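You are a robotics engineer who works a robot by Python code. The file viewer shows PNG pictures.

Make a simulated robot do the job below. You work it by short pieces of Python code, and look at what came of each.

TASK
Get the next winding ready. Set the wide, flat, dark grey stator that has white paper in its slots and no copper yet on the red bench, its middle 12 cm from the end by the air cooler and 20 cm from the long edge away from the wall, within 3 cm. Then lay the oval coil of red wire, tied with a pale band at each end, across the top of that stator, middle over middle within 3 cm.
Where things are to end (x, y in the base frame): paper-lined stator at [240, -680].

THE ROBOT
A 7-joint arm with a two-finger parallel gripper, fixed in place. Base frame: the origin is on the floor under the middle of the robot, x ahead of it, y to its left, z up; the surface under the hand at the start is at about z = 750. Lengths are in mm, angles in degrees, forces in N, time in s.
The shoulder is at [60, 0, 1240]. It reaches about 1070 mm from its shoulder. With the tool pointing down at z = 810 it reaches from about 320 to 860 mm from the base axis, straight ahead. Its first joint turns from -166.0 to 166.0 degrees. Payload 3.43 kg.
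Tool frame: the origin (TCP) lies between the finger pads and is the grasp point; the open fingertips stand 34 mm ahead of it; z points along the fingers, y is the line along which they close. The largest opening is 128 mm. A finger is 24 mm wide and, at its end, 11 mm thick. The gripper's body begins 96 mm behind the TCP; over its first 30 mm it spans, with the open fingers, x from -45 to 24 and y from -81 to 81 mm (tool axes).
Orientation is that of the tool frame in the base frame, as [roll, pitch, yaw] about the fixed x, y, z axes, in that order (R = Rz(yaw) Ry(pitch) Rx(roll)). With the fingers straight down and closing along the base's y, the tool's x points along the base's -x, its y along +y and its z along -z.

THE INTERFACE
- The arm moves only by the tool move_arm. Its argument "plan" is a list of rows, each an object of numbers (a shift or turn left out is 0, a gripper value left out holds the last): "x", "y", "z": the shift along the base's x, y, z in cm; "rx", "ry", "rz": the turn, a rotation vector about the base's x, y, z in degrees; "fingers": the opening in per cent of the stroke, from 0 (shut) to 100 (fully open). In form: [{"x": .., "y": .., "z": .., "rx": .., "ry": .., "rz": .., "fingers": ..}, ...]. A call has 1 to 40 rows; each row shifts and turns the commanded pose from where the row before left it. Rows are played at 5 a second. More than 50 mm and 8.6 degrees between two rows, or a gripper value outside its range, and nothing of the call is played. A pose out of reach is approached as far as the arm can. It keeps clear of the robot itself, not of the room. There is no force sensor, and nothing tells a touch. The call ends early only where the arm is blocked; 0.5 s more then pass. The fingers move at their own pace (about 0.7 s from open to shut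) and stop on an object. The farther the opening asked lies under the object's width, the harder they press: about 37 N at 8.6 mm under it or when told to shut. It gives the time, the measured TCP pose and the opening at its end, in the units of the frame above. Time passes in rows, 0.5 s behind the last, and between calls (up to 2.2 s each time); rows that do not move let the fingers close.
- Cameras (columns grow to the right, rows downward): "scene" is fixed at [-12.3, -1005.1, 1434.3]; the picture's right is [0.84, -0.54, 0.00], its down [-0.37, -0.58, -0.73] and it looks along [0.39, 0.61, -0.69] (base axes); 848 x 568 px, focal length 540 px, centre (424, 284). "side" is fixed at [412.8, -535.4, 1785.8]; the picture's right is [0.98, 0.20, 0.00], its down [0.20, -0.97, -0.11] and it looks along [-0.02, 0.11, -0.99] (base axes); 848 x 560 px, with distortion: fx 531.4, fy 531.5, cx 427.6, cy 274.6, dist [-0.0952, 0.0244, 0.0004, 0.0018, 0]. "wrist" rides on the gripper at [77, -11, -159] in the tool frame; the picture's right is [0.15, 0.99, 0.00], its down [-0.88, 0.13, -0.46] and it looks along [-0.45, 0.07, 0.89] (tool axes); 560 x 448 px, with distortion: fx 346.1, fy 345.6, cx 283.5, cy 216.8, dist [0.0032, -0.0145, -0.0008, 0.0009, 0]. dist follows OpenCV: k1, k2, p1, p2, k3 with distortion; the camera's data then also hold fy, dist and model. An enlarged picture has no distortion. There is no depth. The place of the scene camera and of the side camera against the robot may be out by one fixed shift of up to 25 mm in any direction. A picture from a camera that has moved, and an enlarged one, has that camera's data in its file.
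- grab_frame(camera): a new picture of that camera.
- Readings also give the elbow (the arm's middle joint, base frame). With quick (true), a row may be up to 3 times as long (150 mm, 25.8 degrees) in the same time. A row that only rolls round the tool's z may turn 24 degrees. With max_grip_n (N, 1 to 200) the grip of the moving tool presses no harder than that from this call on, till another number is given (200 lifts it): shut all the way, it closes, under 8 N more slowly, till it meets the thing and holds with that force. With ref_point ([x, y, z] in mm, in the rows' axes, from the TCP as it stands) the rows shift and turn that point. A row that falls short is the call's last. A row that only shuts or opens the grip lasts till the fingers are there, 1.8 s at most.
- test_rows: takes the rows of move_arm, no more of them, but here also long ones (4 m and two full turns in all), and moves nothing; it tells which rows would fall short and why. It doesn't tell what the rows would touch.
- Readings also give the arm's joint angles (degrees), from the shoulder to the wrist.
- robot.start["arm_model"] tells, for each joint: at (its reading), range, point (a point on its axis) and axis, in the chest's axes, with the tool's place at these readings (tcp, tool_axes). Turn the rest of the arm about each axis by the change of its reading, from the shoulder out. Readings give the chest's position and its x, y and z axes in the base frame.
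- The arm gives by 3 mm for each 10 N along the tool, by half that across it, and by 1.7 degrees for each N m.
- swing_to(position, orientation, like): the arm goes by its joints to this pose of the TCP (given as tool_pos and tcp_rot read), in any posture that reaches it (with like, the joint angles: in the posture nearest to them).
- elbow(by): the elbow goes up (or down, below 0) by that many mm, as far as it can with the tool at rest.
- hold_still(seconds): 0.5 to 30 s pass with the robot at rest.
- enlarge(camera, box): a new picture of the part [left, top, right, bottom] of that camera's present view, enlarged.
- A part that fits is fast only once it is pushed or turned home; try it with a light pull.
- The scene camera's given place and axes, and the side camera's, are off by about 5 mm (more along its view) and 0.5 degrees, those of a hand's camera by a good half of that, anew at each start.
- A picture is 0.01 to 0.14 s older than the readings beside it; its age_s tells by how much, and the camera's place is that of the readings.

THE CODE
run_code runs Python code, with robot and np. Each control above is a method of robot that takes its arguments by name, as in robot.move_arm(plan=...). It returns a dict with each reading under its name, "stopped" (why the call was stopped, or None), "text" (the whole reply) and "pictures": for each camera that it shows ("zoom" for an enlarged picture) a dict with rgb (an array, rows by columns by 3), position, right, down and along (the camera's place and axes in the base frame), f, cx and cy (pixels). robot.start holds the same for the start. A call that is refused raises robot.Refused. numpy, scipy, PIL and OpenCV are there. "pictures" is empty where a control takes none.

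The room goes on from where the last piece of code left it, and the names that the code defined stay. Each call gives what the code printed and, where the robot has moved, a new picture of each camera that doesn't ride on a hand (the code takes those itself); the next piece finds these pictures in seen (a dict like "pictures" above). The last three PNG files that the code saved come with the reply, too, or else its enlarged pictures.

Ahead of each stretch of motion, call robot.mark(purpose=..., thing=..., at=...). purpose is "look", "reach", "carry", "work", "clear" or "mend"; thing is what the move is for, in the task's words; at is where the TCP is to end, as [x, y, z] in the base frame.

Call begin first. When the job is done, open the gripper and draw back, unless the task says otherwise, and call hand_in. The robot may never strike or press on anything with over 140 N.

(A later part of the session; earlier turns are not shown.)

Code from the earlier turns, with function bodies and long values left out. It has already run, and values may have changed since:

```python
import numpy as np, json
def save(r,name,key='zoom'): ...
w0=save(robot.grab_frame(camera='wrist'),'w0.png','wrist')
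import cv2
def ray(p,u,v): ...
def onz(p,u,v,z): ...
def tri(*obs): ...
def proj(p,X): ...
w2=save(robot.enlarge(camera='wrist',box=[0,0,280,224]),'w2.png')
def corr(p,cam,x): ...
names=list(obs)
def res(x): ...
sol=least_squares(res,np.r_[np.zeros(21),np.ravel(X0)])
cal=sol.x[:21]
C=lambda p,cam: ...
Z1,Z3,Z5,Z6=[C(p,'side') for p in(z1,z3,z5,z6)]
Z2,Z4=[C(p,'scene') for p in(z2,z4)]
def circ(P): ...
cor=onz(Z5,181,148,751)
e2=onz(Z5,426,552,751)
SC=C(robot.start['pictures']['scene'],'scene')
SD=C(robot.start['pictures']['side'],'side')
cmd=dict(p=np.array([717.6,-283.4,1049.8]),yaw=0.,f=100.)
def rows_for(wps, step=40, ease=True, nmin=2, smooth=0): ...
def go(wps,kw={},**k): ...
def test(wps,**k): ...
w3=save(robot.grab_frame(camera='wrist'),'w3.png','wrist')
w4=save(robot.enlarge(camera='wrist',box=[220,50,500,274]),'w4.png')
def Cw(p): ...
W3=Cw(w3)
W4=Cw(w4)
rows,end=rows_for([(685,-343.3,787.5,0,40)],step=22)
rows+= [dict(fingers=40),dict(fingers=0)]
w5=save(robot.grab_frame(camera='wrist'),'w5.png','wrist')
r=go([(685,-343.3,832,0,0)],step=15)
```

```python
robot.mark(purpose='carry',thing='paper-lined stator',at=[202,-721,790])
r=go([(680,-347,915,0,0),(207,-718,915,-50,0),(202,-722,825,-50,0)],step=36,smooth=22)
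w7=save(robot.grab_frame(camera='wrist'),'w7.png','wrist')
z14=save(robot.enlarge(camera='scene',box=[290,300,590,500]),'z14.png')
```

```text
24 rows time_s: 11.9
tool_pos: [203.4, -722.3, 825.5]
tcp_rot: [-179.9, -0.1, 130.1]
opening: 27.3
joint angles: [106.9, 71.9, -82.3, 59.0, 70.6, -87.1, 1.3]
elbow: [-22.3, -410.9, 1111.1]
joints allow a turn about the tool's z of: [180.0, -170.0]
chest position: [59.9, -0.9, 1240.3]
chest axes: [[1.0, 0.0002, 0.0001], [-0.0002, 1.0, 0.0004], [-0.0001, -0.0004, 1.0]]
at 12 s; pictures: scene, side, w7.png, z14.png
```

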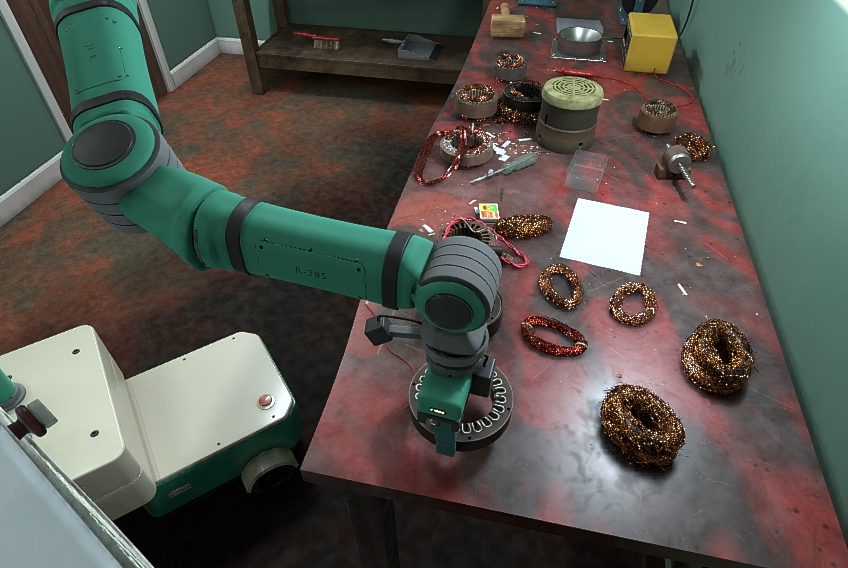

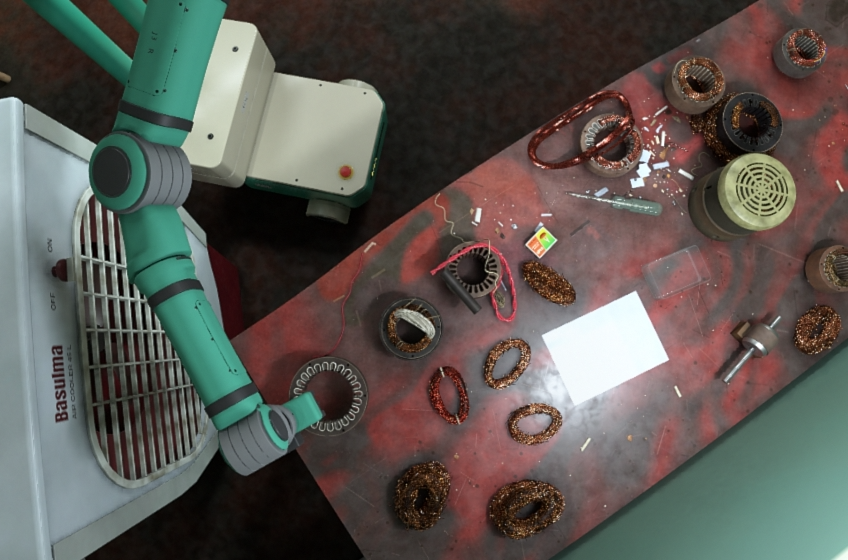

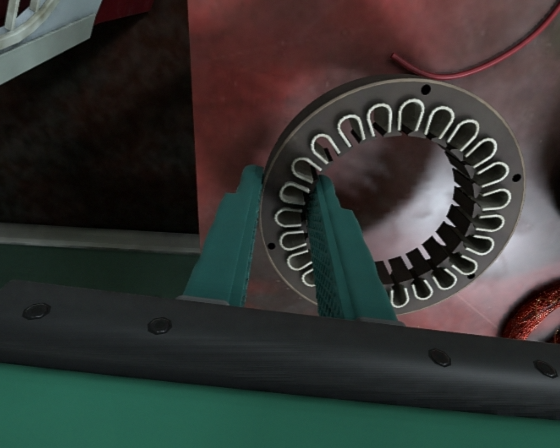

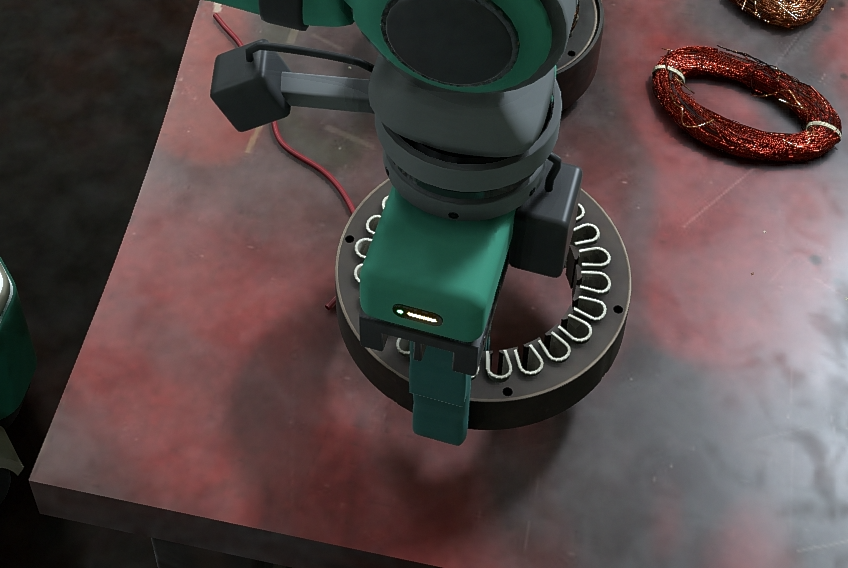

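```python
W7=Cw(w7);W5=Cw(w5)
holes=[(426,89.5),(517,178),(271.5,246)]
print('at grasp',circ([onz(W5,*uv,778.7) for uv in holes]))
c_now=circ([onz(W7,*uv,778.7+35.6) for uv in holes]);print('now',c_now)
E=[onz(W7,*uv,751) for uv in [(187,2),(199,232)]];print('end edge',E)
L=[onz(W7,*uv,753) for uv in [(394,56),(420,73),(445,77),(480,67)]];print('lead',L,[round(float(np.linalg.norm(l[:2]-c_now[0])),1) for l in L])
def dist(p,a,b):
    d=(b-a)[:2]/np.linalg.norm((b-a)[:2]);v=p[:2]-a[:2];return abs(d[0]*v[1]-d[1]*v[0])
c=c_now[0]
print('to end',dist(c,*E),dist(c,cor,e2),'to long edge',dist(c,cor,onz(SD,755,2,751)),dist(c,onz(SC,301,469,751),onz(SC,424,150,751)))
```

```text
at grasp (array([ 683.3, -285.5]), np.float64(66.9834002430903))
now (array([ 247.9, -686.7]), np.float64(67.29351854723832))
end edge [array([  92.8, -701.5,  751. ]), array([ 200.2, -808.8,  751. ])]
lead [array([ 194.5, -628.4,  753. ]), array([ 213.1, -621.6,  753. ]), array([ 225.3, -611.1,  753. ]), array([ 234.3, -592.1,  753. ])] [79.1, 73.8, 78.9, 95.6]
to end 120.03339380426785 114.75288596626994 to long edge 198.6611626596563 197.9018334463404
at 12 s; pictures: none, as the robot has not moved
```

```python
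robot.mark(purpose='carry',thing='paper-lined stator',at=[203,-724,789])
r=go([(202,-724,787.5,-50,0)],step=11)
robot.mark(purpose='clear',thing='paper-lined stator',at=[203,-724,789])
r=robot.move_arm(plan=[dict(fingers=42)]);cmd['f']=42.;print(r['text'])
w8=save(robot.grab_frame(camera='wrist'),'w8.png','wrist')
z15=save(robot.enlarge(camera='side',box=[270,340,410,445]),'z15.png')
```

```text
6 rows time_s: 13.4
tool_pos: [202.0, -723.8, 789.4]
tcp_rot: [179.7, -0.2, 130.1]
opening: 27.3
joint angles: [105.6, 70.0, -83.3, 55.2, 70.1, -84.0, -0.6]
elbow: [-11.6, -407.2, 1097.5]
joints allow a turn about the tool's z of: [180.0, -170.0]
chest position: [59.9, -0.9, 1240.3]
chest axes: [[1.0, 0.0002, 0.0001], [-0.0002, 1.0, 0.0003], [-0.0001, -0.0003, 1.0]]
time_s: 14.9
tool_pos: [202.2, -723.6, 788.4]
tcp_rot: [-179.9, 0.2, 130.2]
opening: 53.3
joint angles: [105.8, 69.8, -83.5, 55.7, 69.6, -83.8, -0.3]
elbow: [-12.1, -403.6, 1093.8]
joints allow a turn about the tool's z of: [180.0, -170.0]
chest position: [59.9, -0.6, 1240.4]
chest axes: [[1.0, -0.0002, 0.0001], [0.0002, 1.0, 0.0001], [-0.0001, -0.0001, 1.0]]
at 15 s; pictures: scene, side, w8.png, z15.png
```

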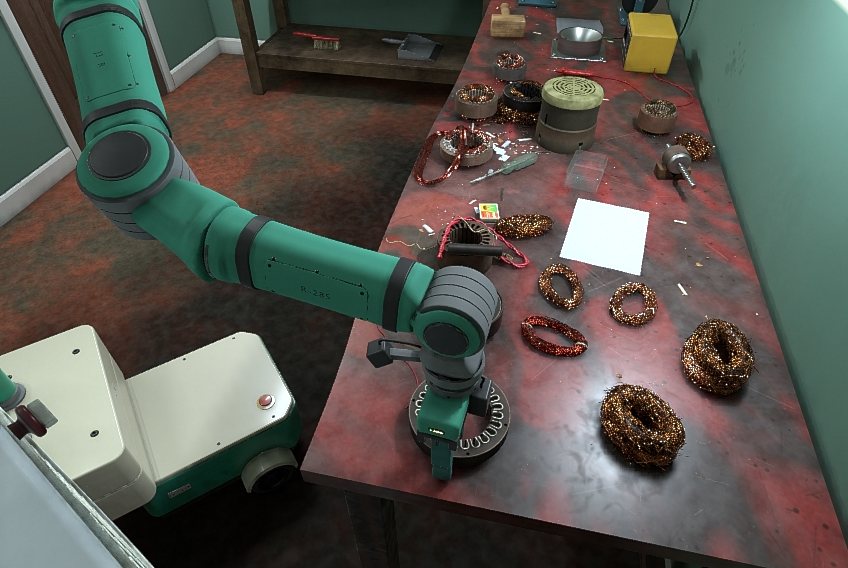

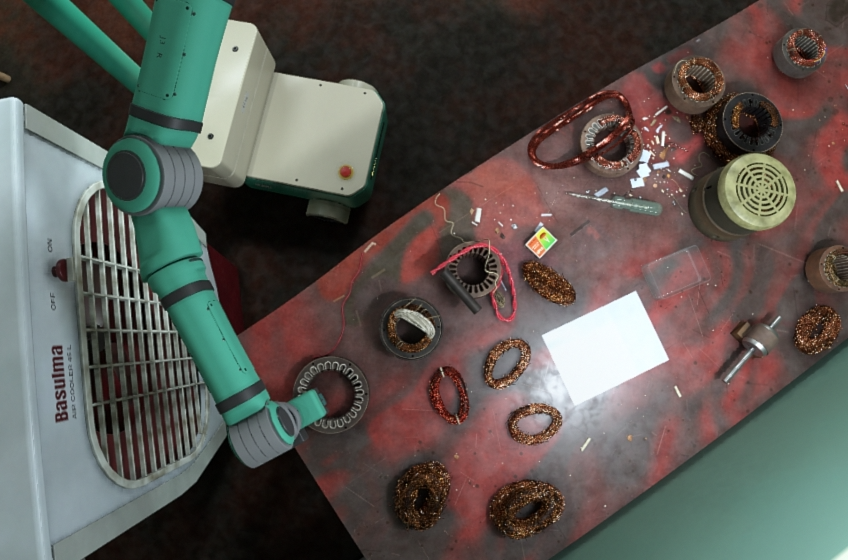

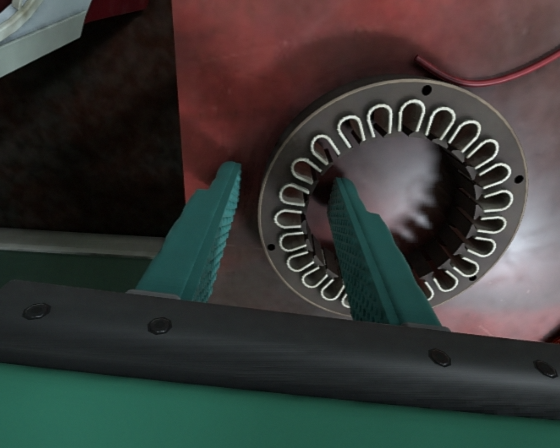

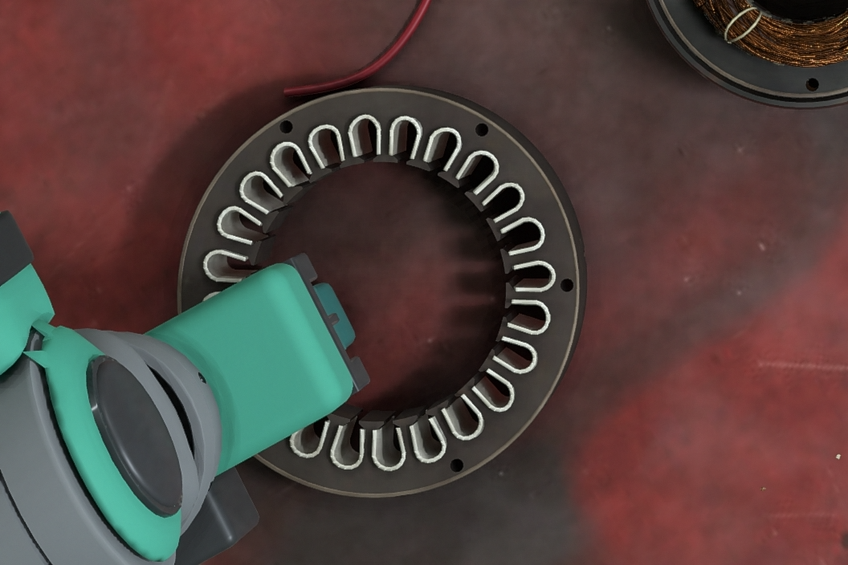

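```python
W8=Cw(w8);Z15=C(z15,'side')
print('stator wrist',circ([onz(W8,*uv,778.7) for uv in [(427,90.5),(519,179.5),(271,246.5)]]))
print('stator side',circ([onz(Z15,*uv,778.7) for uv in [(286,127),(481.5,130),(567,285.5),(457,465.5)]]))
print('copper oval',[onz(Z3,*uv,760) for uv in [(546,180),(570,238),(620,262)]])
robot.mark(purpose='clear',thing='paper-lined stator',at=[202,-724,850])
r=go([(202,-724,845,-50,42)],step=30)
robot.mark(purpose='reach',thing='oval coil of red wire',at=[468,-640.5,788])
r=go([(250,-709,868,-52,50),(450,-646,868,-60.4,74),(468,-640.5,835,-60.4,74)],step=45,smooth=18)
w9=save(robot.grab_frame(camera='wrist'),'w9.png','wrist')
w10=save(robot.enlarge(camera='wrist',box=[140,40,420,264]),'w10.png')
z16=save(robot.enlarge(camera='scene',box=[390,370,530,470]),'z16.png')
```

```text
stator wrist (array([ 248.1, -688.3]), np.float64(67.30505503938305))
stator side (array([ 248.9, -683. ]), np.float64(66.83013460045545))
copper oval [array([ 523.1, -588.2,  760. ]), array([ 535.3, -606.5,  760. ]), array([ 554.4, -611.3,  760. ])]
2 rows time_s: 15.7
tool_pos: [202.2, -723.3, 844.5]
tcp_rot: [-179.8, 0.3, 130.2]
opening: 53.3
joint angles: [107.4, 73.3, -82.3, 60.3, 71.5, -88.1, 2.0]
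elbow: [-25.2, -409.8, 1119.7]
joints allow a turn about the tool's z of: [180.0, -170.0]
chest position: [59.9, -0.6, 1240.4]
chest axes: [[1.0, -0.0001, 0.0001], [0.0001, 1.0, 0.0002], [-0.0001, -0.0002, 1.0]]
10 rows time_s: 18.1
tool_pos: [467.1, -637.9, 835.5]
tcp_rot: [-180.0, 0.1, 119.9]
opening: 94.4
joint angles: [82.0, 72.6, -79.1, 52.0, 69.6, -87.5, 28.9]
elbow: [154.7, -408.4, 1119.2]
joints allow a turn about the tool's z of: [150.0, -200.0]
chest position: [59.9, -0.6, 1240.3]
chest axes: [[1.0, 0.0001, 0.0001], [-0.0001, 1.0, 0.0001], [-0.0001, -0.0001, 1.0]]
at 18 s; pictures: scene, side, w9.png, w10.png, z16.png
```

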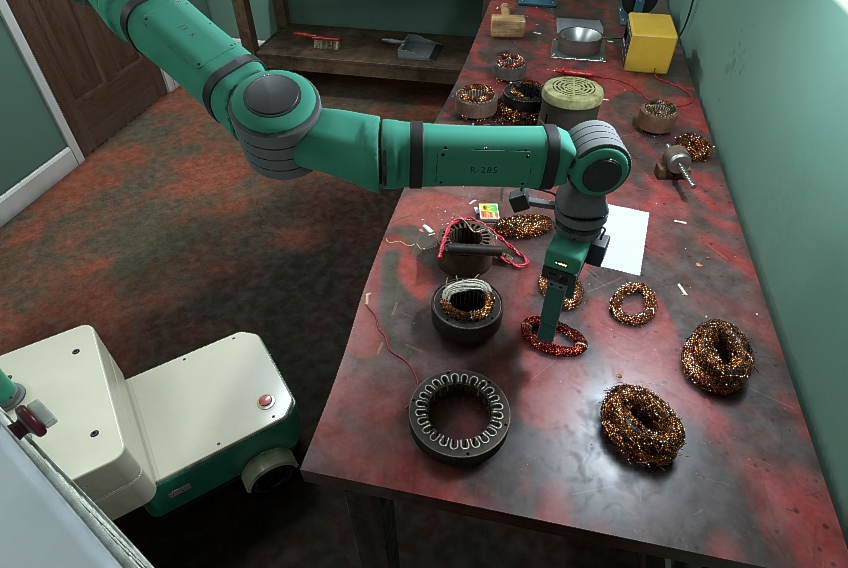

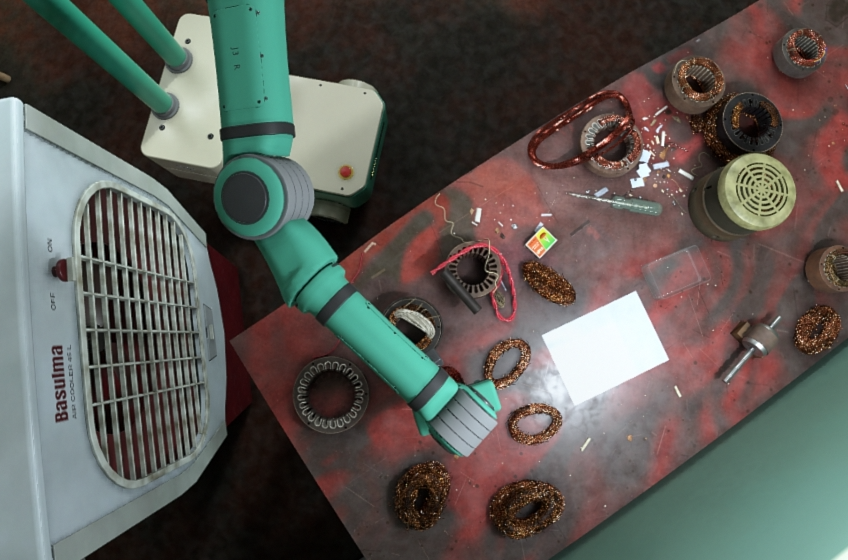

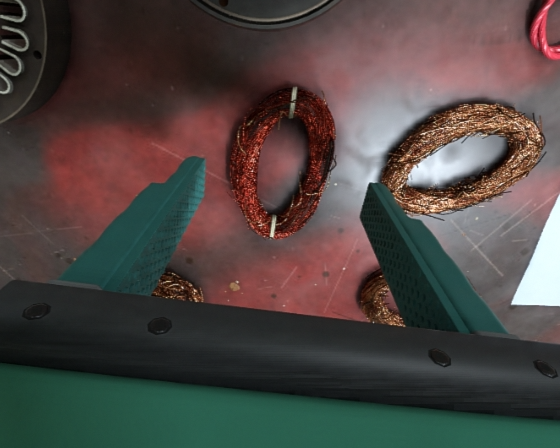

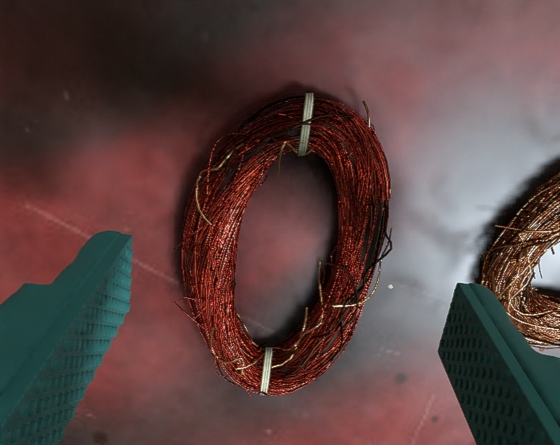

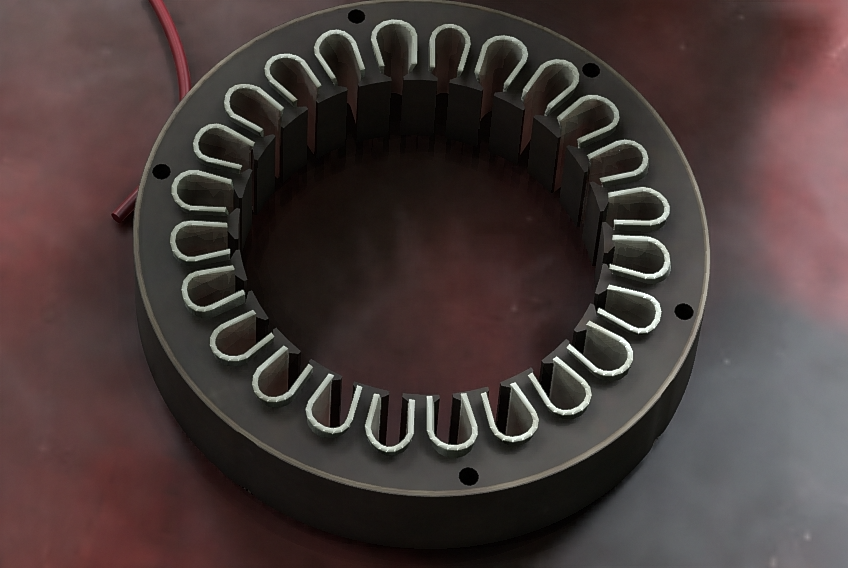

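```python
W10=Cw(w10);Z16=C(z16,'scene')
print('bandA',tri((W10,306,124),(Z4,226,203),(Z3,326,168)),'bandB',tri((W10,267,370),(Z4,612,343),(Z3,410,422)))
outl=[(309,95),(345,104),(375,135),(389,190),(384,240),(370,290),(345,345),(305,385),(264,393),(228,378),(200,335),(184,285),(184,235),(197,180),(222,135),(262,108)]
inn=[(303,155),(326,163),(337,200),(332,255),(315,305),(290,340),(268,347),(245,332),(234,290),(238,235),(255,190),(280,162)]
for nm,pts in(('outer',outl),('inner',inn)):
    P=np.array([onz(W10,*uv,759)[:2] for uv in pts],np.float32);print(nm,cv2.fitEllipse(P))
print([onz(W10,*uv,759) for uv in [(309,93),(303,155),(268,347),(264,393)]])
print('stator scene',circ([onz(Z16,*uv,778.7) for uv in [(161,172),(356,16),(591,70),(684,311.5),(469,476.5)]]))
print('bore scene',circ([onz(Z16,*uv,778.7) for uv in [(420,80),(243,235),(599,245),(420,394),(300,118),(540,115)]]))
print('bore side',circ([onz(Z15,*uv,778.7) for uv in [(385,163),(505,290),(385,421),(470,197),(470,385)]]))
print('paper top',tri((Z16,393,21),(Z15,497,159)) )
for z in (778,781,784): print(z,circ([onz(Z16,*uv,z) for uv in [(393,21),(172,240),(669,258),(451,449),(253,388),(617,110),(225,95),(587,407)]]))
```

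```text
bandA (array([ 444.6, -601.1,  765.9]), [1.2, 0.7, 1.7]) bandB (array([ 490.3, -680.6,  765. ]), [1.3, 0.5, 0.8])
outer ((467.22149658203125, -643.09814453125), (70.59735107421875, 113.15064239501953), 27.78400993347168)
inner ((467.3336486816406, -642.9259643554688), (34.37681198120117, 74.04473876953125), 26.224233627319336)
[array([ 439.8, -595. ,  759. ]), array([ 450.5, -611.3,  759. ]), array([ 485.1, -675.2,  759. ]), array([ 496.3, -692.2,  759. ])]
stator scene (array([ 248.8, -683.7]), np.float64(66.66285359023699))
bore scene (array([ 249.5, -683.7]), np.float64(44.72894663366299))
bore side (array([ 249.6, -683. ]), np.float64(45.05288313168421))
paper top (array([ 279.8, -628.9,  779.7]), [0.7, 0.7])
778 (array([ 250.2, -681.7]), np.float64(61.772234219710754))
781 (array([ 249. , -683.3]), np.float64(61.488439046787065))
784 (array([ 247.7, -684.8]), np.float64(61.20464387385897))
at 18 s; pictures: none, as the robot has not moved
```

```python
robot.mark(purpose='reach',thing='oval coil of red wire',at=[467.3,-643,787.5])
rows,end=rows_for([(468,-644.5,786.5,-62.6,72)],step=18)
rows+=[dict(fingers=72),dict(fingers=0)]
r=robot.move_arm(plan=rows,max_grip_n=20); cmd.update(p=end[:3].copy(),yaw=end[3],f=0.)
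print(r['text'])
w11=save(robot.grab_frame(camera='wrist'),'w11.png','wrist')
w12=save(robot.enlarge(camera='wrist',box=[140,60,420,284]),'w12.png')
z17=save(robot.enlarge(camera='scene',box=[500,295,610,375]),'z17.png')
```

```text
time_s: 21.2
tool_pos: [468.0, -642.3, 788.6]
tcp_rot: [179.8, 0.0, 117.3]
opening: 68.6
joint angles: [79.5, 70.2, -79.9, 45.5, 69.0, -83.0, 28.1]
elbow: [173.4, -396.1, 1097.3]
joints allow a turn about the tool's z of: [150.0, -200.0]
chest position: [59.9, -0.6, 1240.3]
chest axes: [[1.0, 0.0, 0.0001], [0.0, 1.0, 0.0001], [-0.0001, -0.0001, 1.0]]
at 21 s; pictures: scene, side, w11.png, w12.png, z17.png
```

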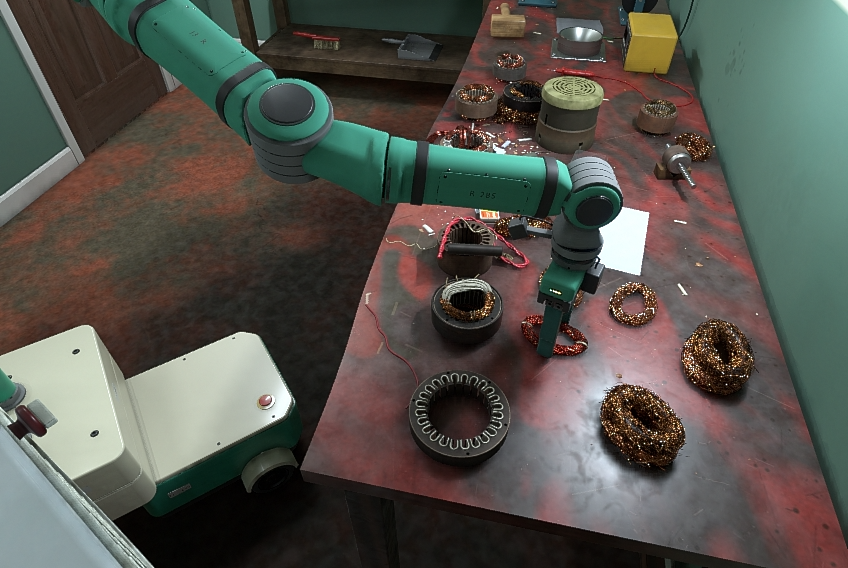

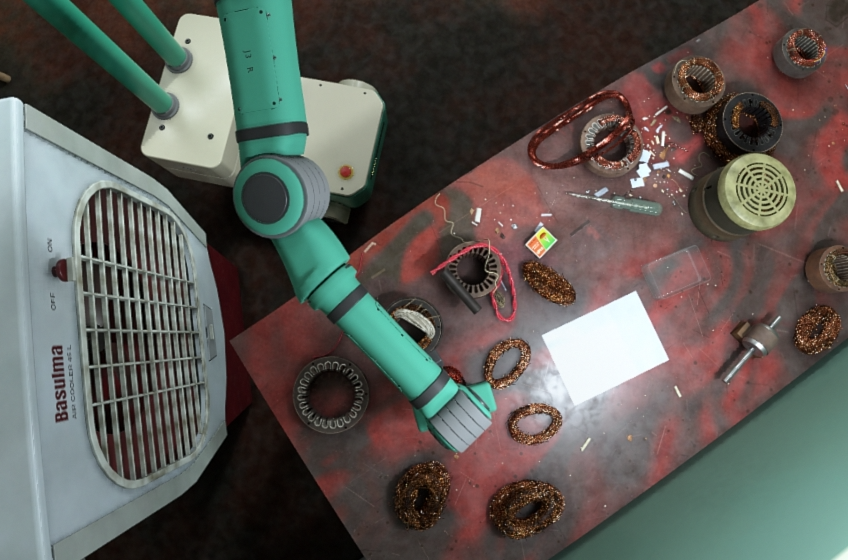

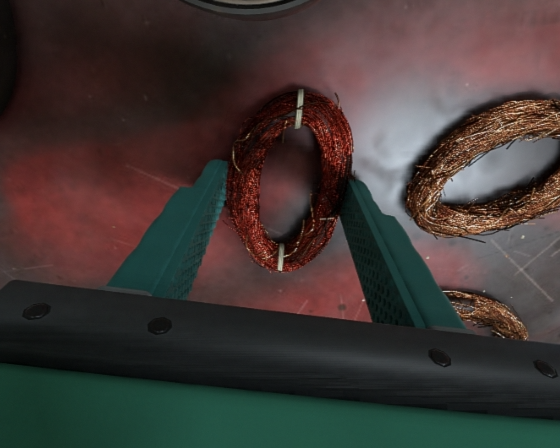

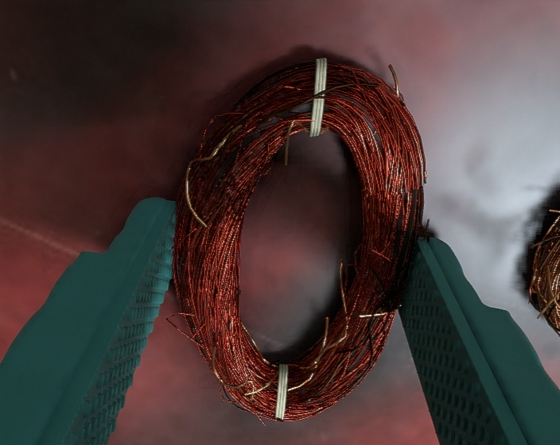

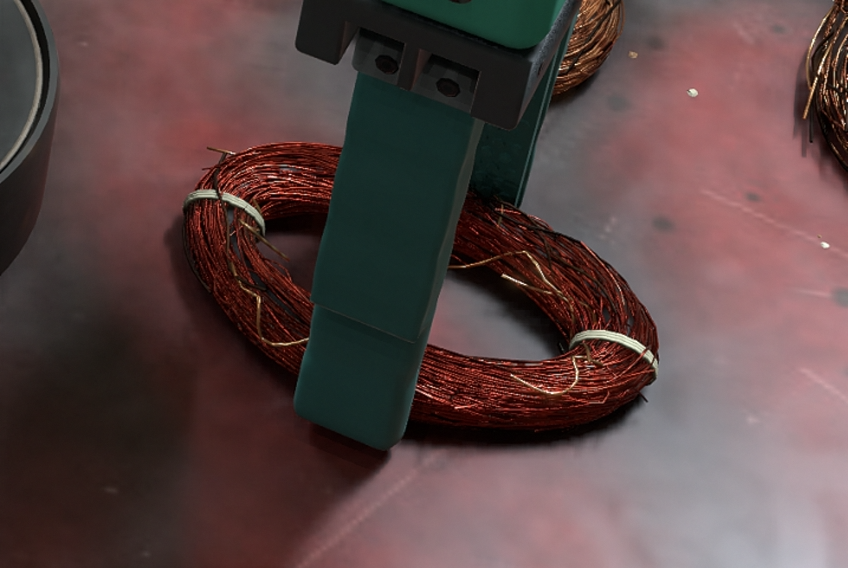

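```python
W12=Cw(w12)
outl2=[(321,60),(365,70),(405,110),(423,170),(420,235),(398,310),(365,375),(325,408),(280,419),(235,402),(198,350),(176,280),(177,205),(196,145),(230,102),(275,70)]
inn2=[(314,136),(345,145),(361,195),(357,260),(335,320),(308,355),(283,364),(255,345),(240,295),(241,230),(258,178),(285,143)]
cs=[]
for pts in(outl2,inn2):
    e=cv2.fitEllipse(np.array([onz(W12,*uv,759)[:2] for uv in pts],np.float32));print(e);cs.append(e[0])
off=np.mean(cs,0)-np.array([468.0,-642.3]);print('coil from TCP',off)
robot.mark(purpose='carry',thing='oval coil of red wire',at=[248,-687,817])
r=go([(466,-645,862,-62.6,0),(256,-686,862,-62.6,0),(248-off[0],-687-off[1],832,-62.6,0)],step=36,smooth=16)
w13=save(robot.grab_frame(camera='wrist'),'w13.png','wrist')
w14=save(robot.enlarge(camera='wrist',box=[110,35,460,315]),'w14.png')
z18=save(robot.enlarge(camera='scene',box=[385,360,535,470]),'z18.png')
```

```text
((469.39056396484375, -643.6409912109375), (70.80352783203125, 113.13017272949219), 28.383132934570312)
((469.27923583984375, -642.7064208984375), (34.691402435302734, 73.19757080078125), 27.618947982788086)
coil from TCP [ 1.3 -0.9]
12 rows time_s: 24.2
tool_pos: [247.5, -685.5, 832.3]
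tcp_rot: [179.8, 0.1, 117.4]
opening: 23.5
joint angles: [107.0, 70.8, -82.3, 67.5, 69.5, -89.4, 21.9]
elbow: [-24.3, -406.1, 1104.1]
joints allow a turn about the tool's z of: [160.0, -190.0]
chest position: [59.8, -0.6, 1240.4]
chest axes: [[1.0, 0.0009, 0.0001], [-0.0009, 1.0, 0.0001], [-0.0001, -0.0001, 1.0]]
at 25 s; pictures: scene, side, w13.png, w14.png, z18.png
```

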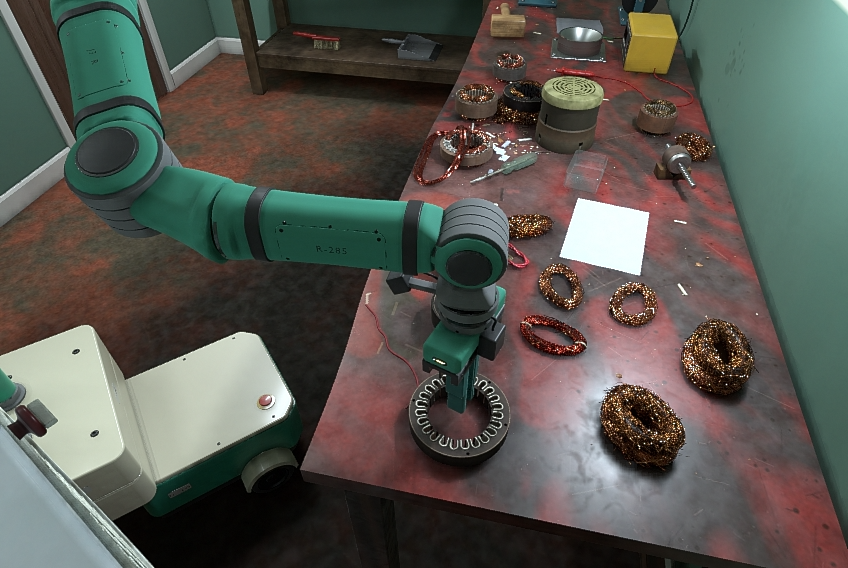

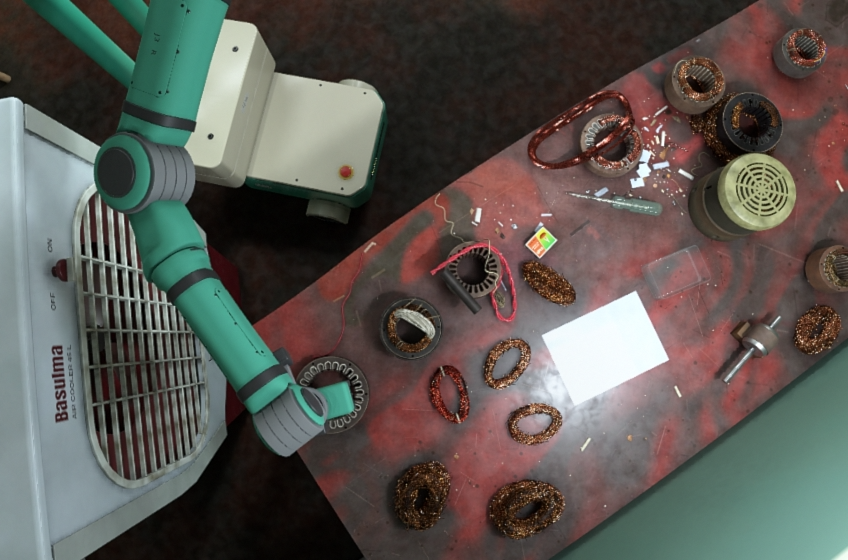

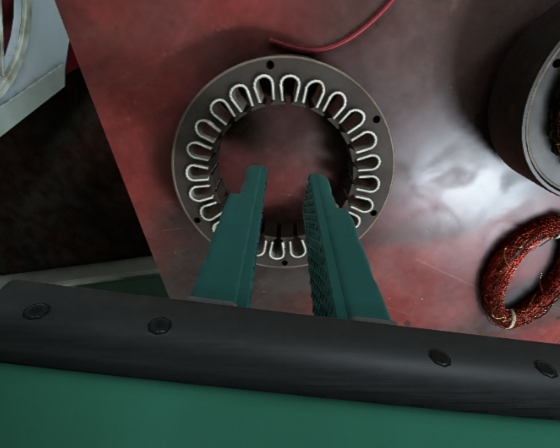

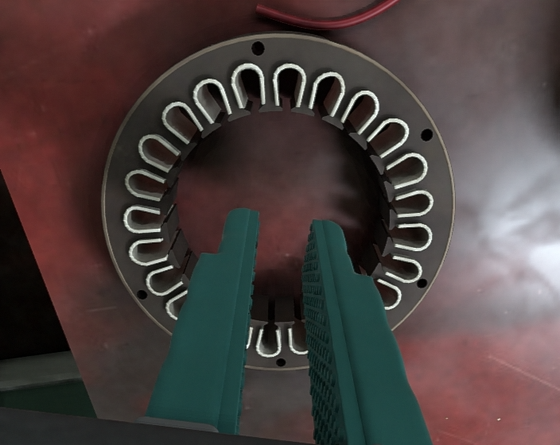

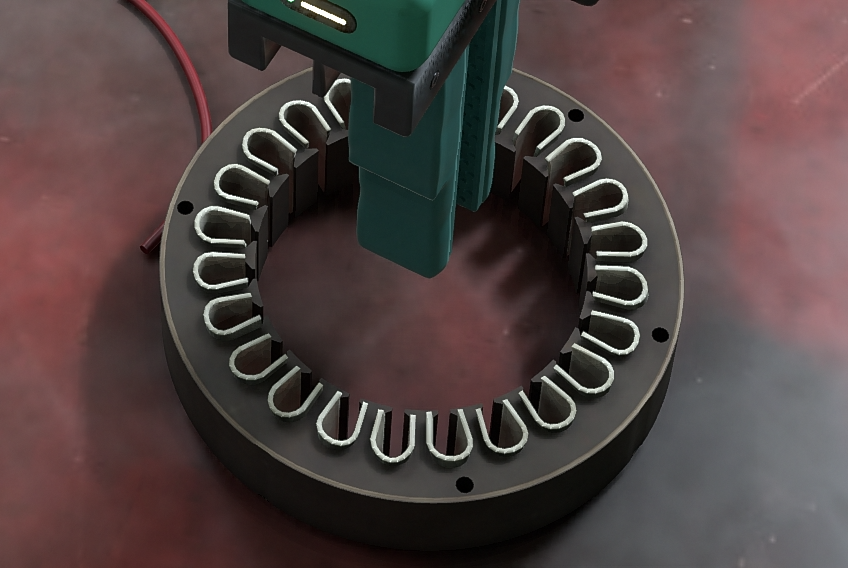

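```python
W9=Cw(w9);W2=C(w2,'wrist');W13=Cw(w13);W14=Cw(w14);W11=Cw(w11)
print('paper corner',tri((W2,35,122),(W9,511,304)))
print('crumb',tri((W10,390.5,287),(Z3,484,276)))
print('stator',circ([onz(W14,*uv,778.7) for uv in [(258,48),(427,135),(423,284),(281,362.5),(142,295)]]))
z19=save(robot.enlarge(camera='side',box=[390,340,530,445]),'z19.png')
z20=save(robot.enlarge(camera='scene',box=[500,295,610,375]),'z20.png')
z21=save(robot.enlarge(camera='wrist',box=[220,140,360,252]),'z21.png')
Z17=C(z17,'scene')
# near fingertip outer corners at the grip
yv=np.array([np.cos(np.radians(27.3)),np.sin(np.radians(27.3)),0]);xv=np.array([yv[1],-yv[0],0])
for s in(-12,12):
    for z in (751,754.6,758): print(s,z,proj(Z17,np.array([468,-642.3,z])-yv*(34.3+11)+xv*s))
```

```text
paper corner (array([ 709.7, -616.4,  750.2]), [1.4, 1.4])
crumb (array([ 507.6, -627.7,  754.3]), [1.6, 1.6])
stator (array([ 246.9, -687.2]), np.float64(66.82095611317014))
-12 751 [287.4 429.9]
-12 754.6 [289.6 419.8]
-12 758 [291.8 410.2]
12 751 [388.7 472.2]
12 754.6 [391.3 462.1]
12 758 [393.7 452.5]
at 25 s; pictures: z19.png, z20.png, z21.png
```

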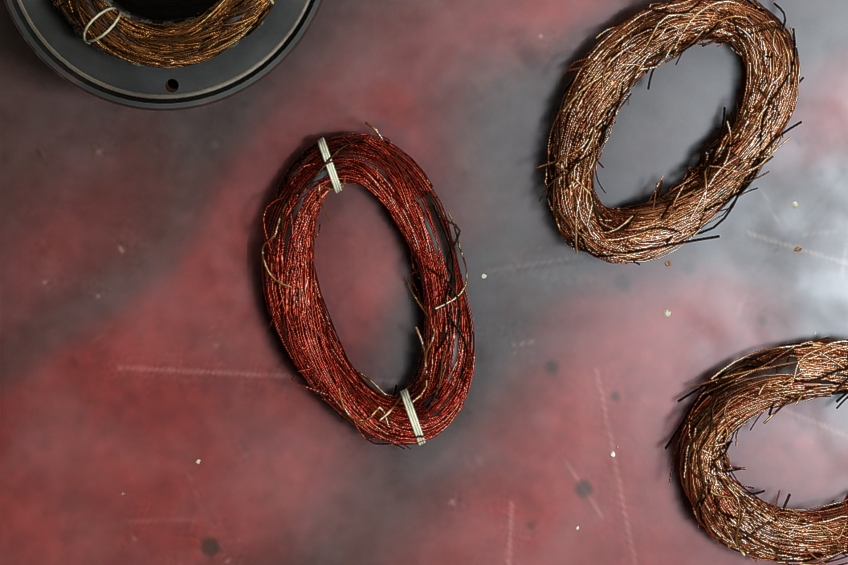

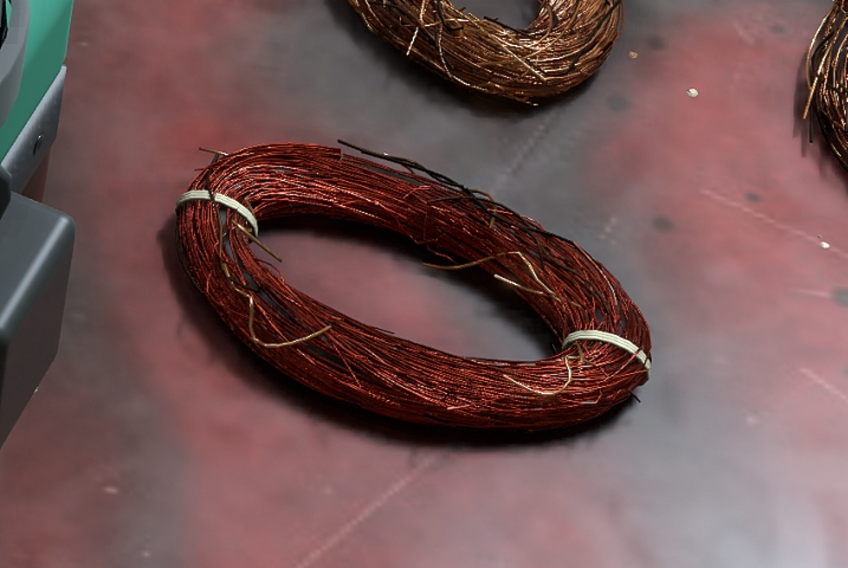

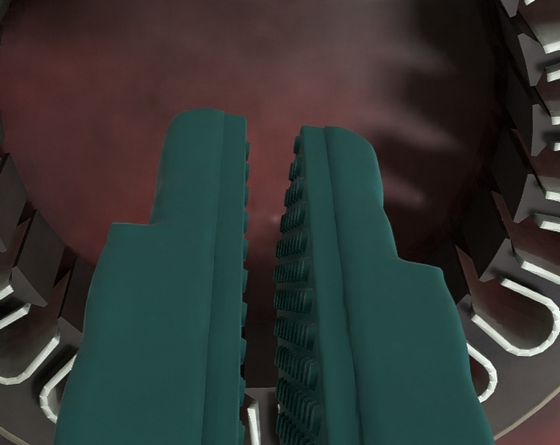

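```python
robot.mark(purpose='mend',thing='oval coil of red wire',at=[468,-641,785])
r=go([(455,-645,836,-62.4,72),(468.3,-642.5,808,-62.4,72)],step=42,smooth=14,kw=dict(max_grip_n=200))
w15=save(robot.enlarge(camera='wrist',box=[140,50,420,274]),'w15.png')
```

```text
9 rows time_s: 27.4
tool_pos: [468.3, -642.6, 808.8]
tcp_rot: [-179.8, 0.0, 117.4]
opening: 92.5
joint angles: [80.4, 71.3, -79.7, 48.4, 69.1, -85.2, 29.8]
elbow: [169.1, -401.6, 1108.7]
joints allow a turn about the tool's z of: [150.0, -200.0]
chest position: [59.9, -0.5, 1240.3]
chest axes: [[1.0, -0.0001, 0.0001], [0.0001, 1.0, 0.0001], [-0.0001, -0.0001, 1.0]]
at 27 s; pictures: scene, side, w15.png
```

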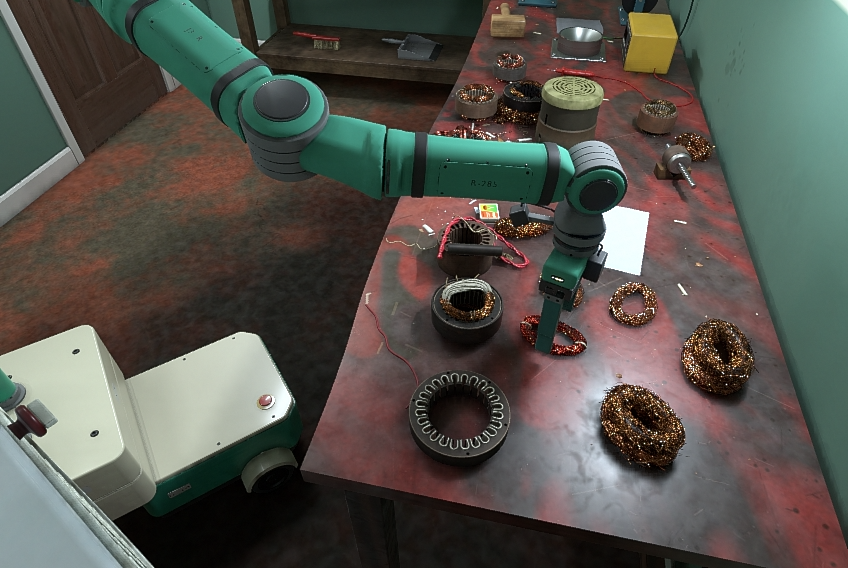

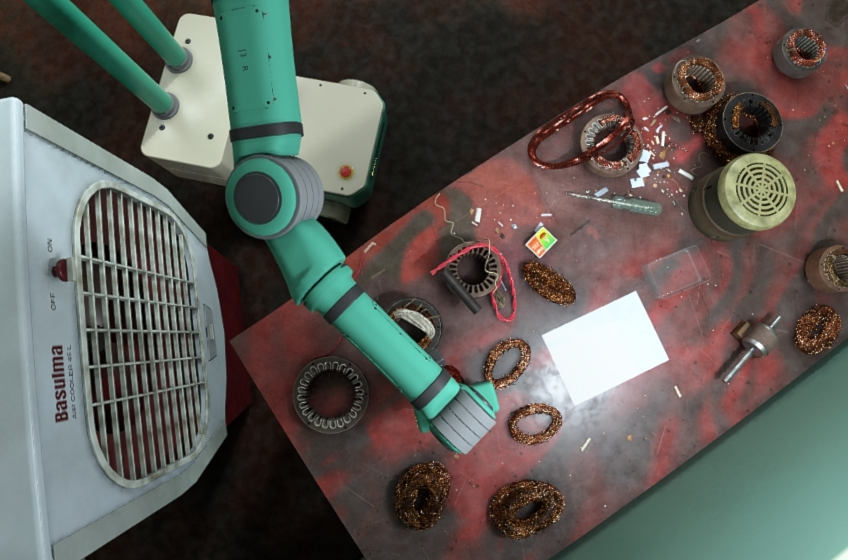

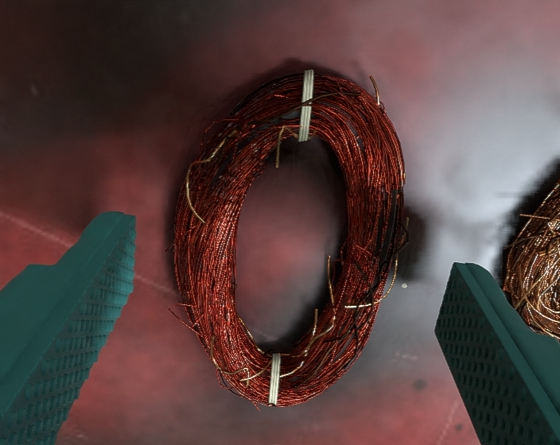

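```python
W15=Cw(w15)
o3=[(308,72),(350,80),(385,115),(402,175),(400,235),(381,300),(352,360),(315,395),(273,405),(232,390),(197,343),(176,280),(176,210),(194,152),(225,110),(265,81)]
i3=[(303,141),(331,151),(346,195),(342,255),(323,310),(298,343),(276,353),(250,335),(235,290),(237,230),(252,182),(277,149)]
cs=[]
for pts in(o3,i3):
    e=cv2.fitEllipse(np.array([onz(W15,*uv,758)[:2] for uv in pts],np.float32));print(e);cs.append(e[0])
cc=np.mean(cs,0);print(cc)
assert np.linalg.norm(cc-[468,-641])<5
robot.mark(purpose='mend',thing='oval coil of red wire',at=[float(cc[0]),float(cc[1]),785])
rows,end=rows_for([(cc[0],cc[1]-0.5,783.3,-62.4,70)],step=10)
rows+=[dict(fingers=70),dict(fingers=0)]
r=robot.move_arm(plan=rows); cmd.update(p=end[:3].copy(),yaw=end[3],f=0.)
print(r['text']); g=np.array(r['tool_pos'])
w16=save(robot.enlarge(camera='wrist',box=[140,60,420,284]),'w16.png')
z22=save(robot.enlarge(camera='scene',box=[500,295,610,375]),'z22.png')
```

```text
((466.6961669921875, -641.0357055664062), (71.4355239868164, 114.03555297851562), 27.58302116394043)
((466.83685302734375, -640.0804443359375), (34.57403564453125, 73.11299896240234), 26.694480895996094)
[ 466.8 -640.6]
time_s: 30.0
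tool_pos: [466.6, -639.9, 784.0]
tcp_rot: [-179.7, 0.1, 117.7]
opening: 68.2
joint angles: [79.9, 69.6, -79.6, 46.6, 67.9, -83.3, 28.5]
elbow: [171.6, -396.4, 1098.4]
joints allow a turn about the tool's z of: [150.0, -200.0]
chest position: [59.8, -0.6, 1240.3]
chest axes: [[1.0, 0.0003, 0.0001], [-0.0003, 1.0, 0.0001], [-0.0001, -0.0001, 1.0]]
at 30 s; pictures: scene, side, w16.png, z22.png
```

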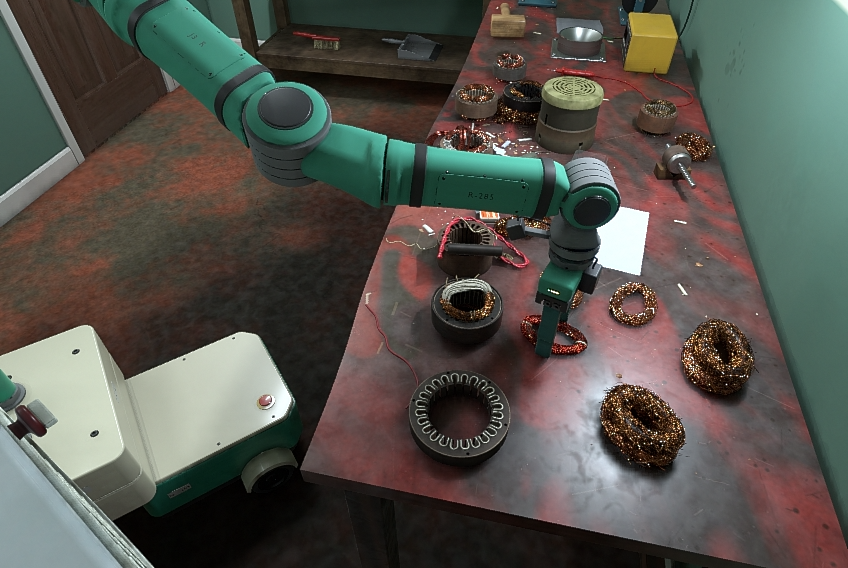

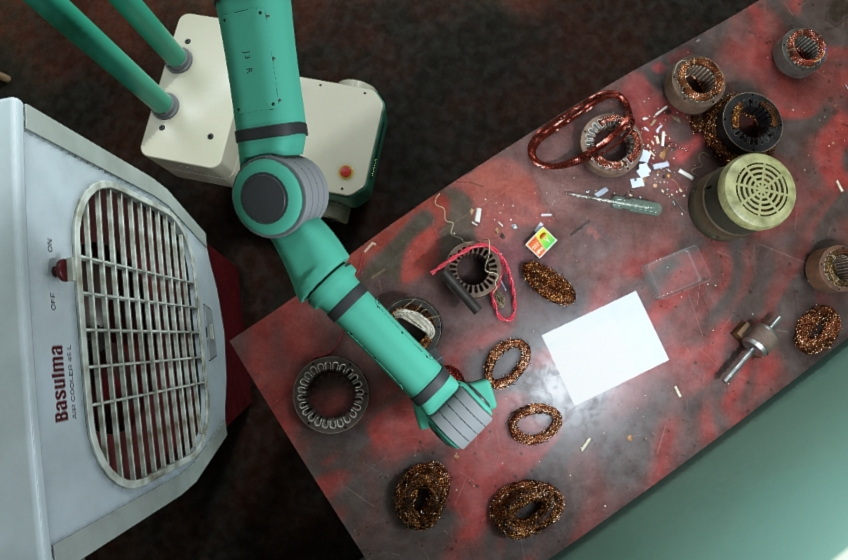

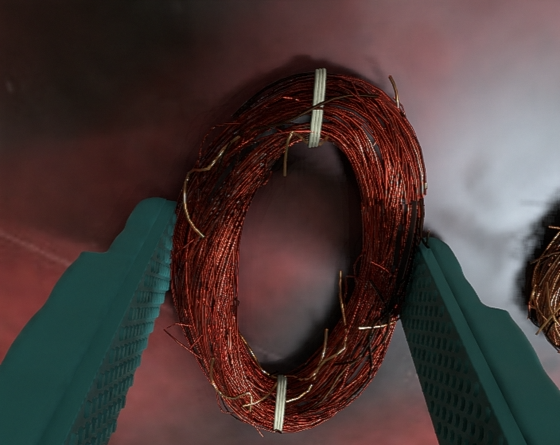

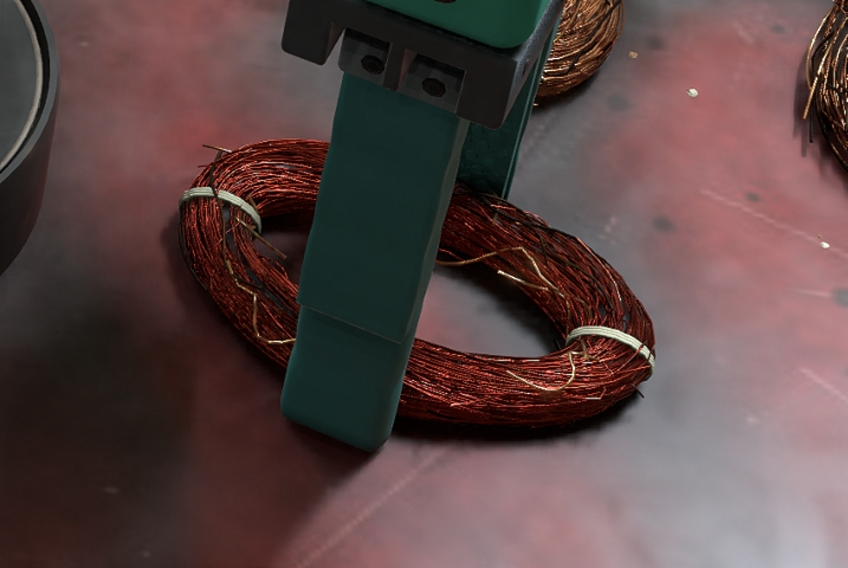

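```python
robot.mark(purpose='carry',thing='oval coil of red wire',at=[247,-687,813])
r=go([(cmd['p'][0],cmd['p'][1],822,-62.4,0)],step=14)
g2=np.array(r['tool_pos'])
w17=save(robot.enlarge(camera='wrist',box=[140,60,420,284]),'w17.png')
z23=save(robot.enlarge(camera='scene',box=[500,275,620,365]),'z23.png')
```

```text
6 rows time_s: 31.6
tool_pos: [466.6, -640.8, 824.1]
tcp_rot: [-179.7, 0.1, 117.7]
opening: 68.2
joint angles: [81.5, 72.2, -79.8, 50.6, 69.7, -86.3, 30.6]
elbow: [164.2, -402.8, 1113.2]
joints allow a turn about the tool's z of: [150.0, -200.0]
chest position: [59.9, -0.6, 1240.3]
chest axes: [[1.0, 0.0001, 0.0001], [-0.0001, 1.0, 0.0002], [-0.0001, -0.0002, 1.0]]
at 32 s; pictures: scene, side, w17.png, z23.png
```

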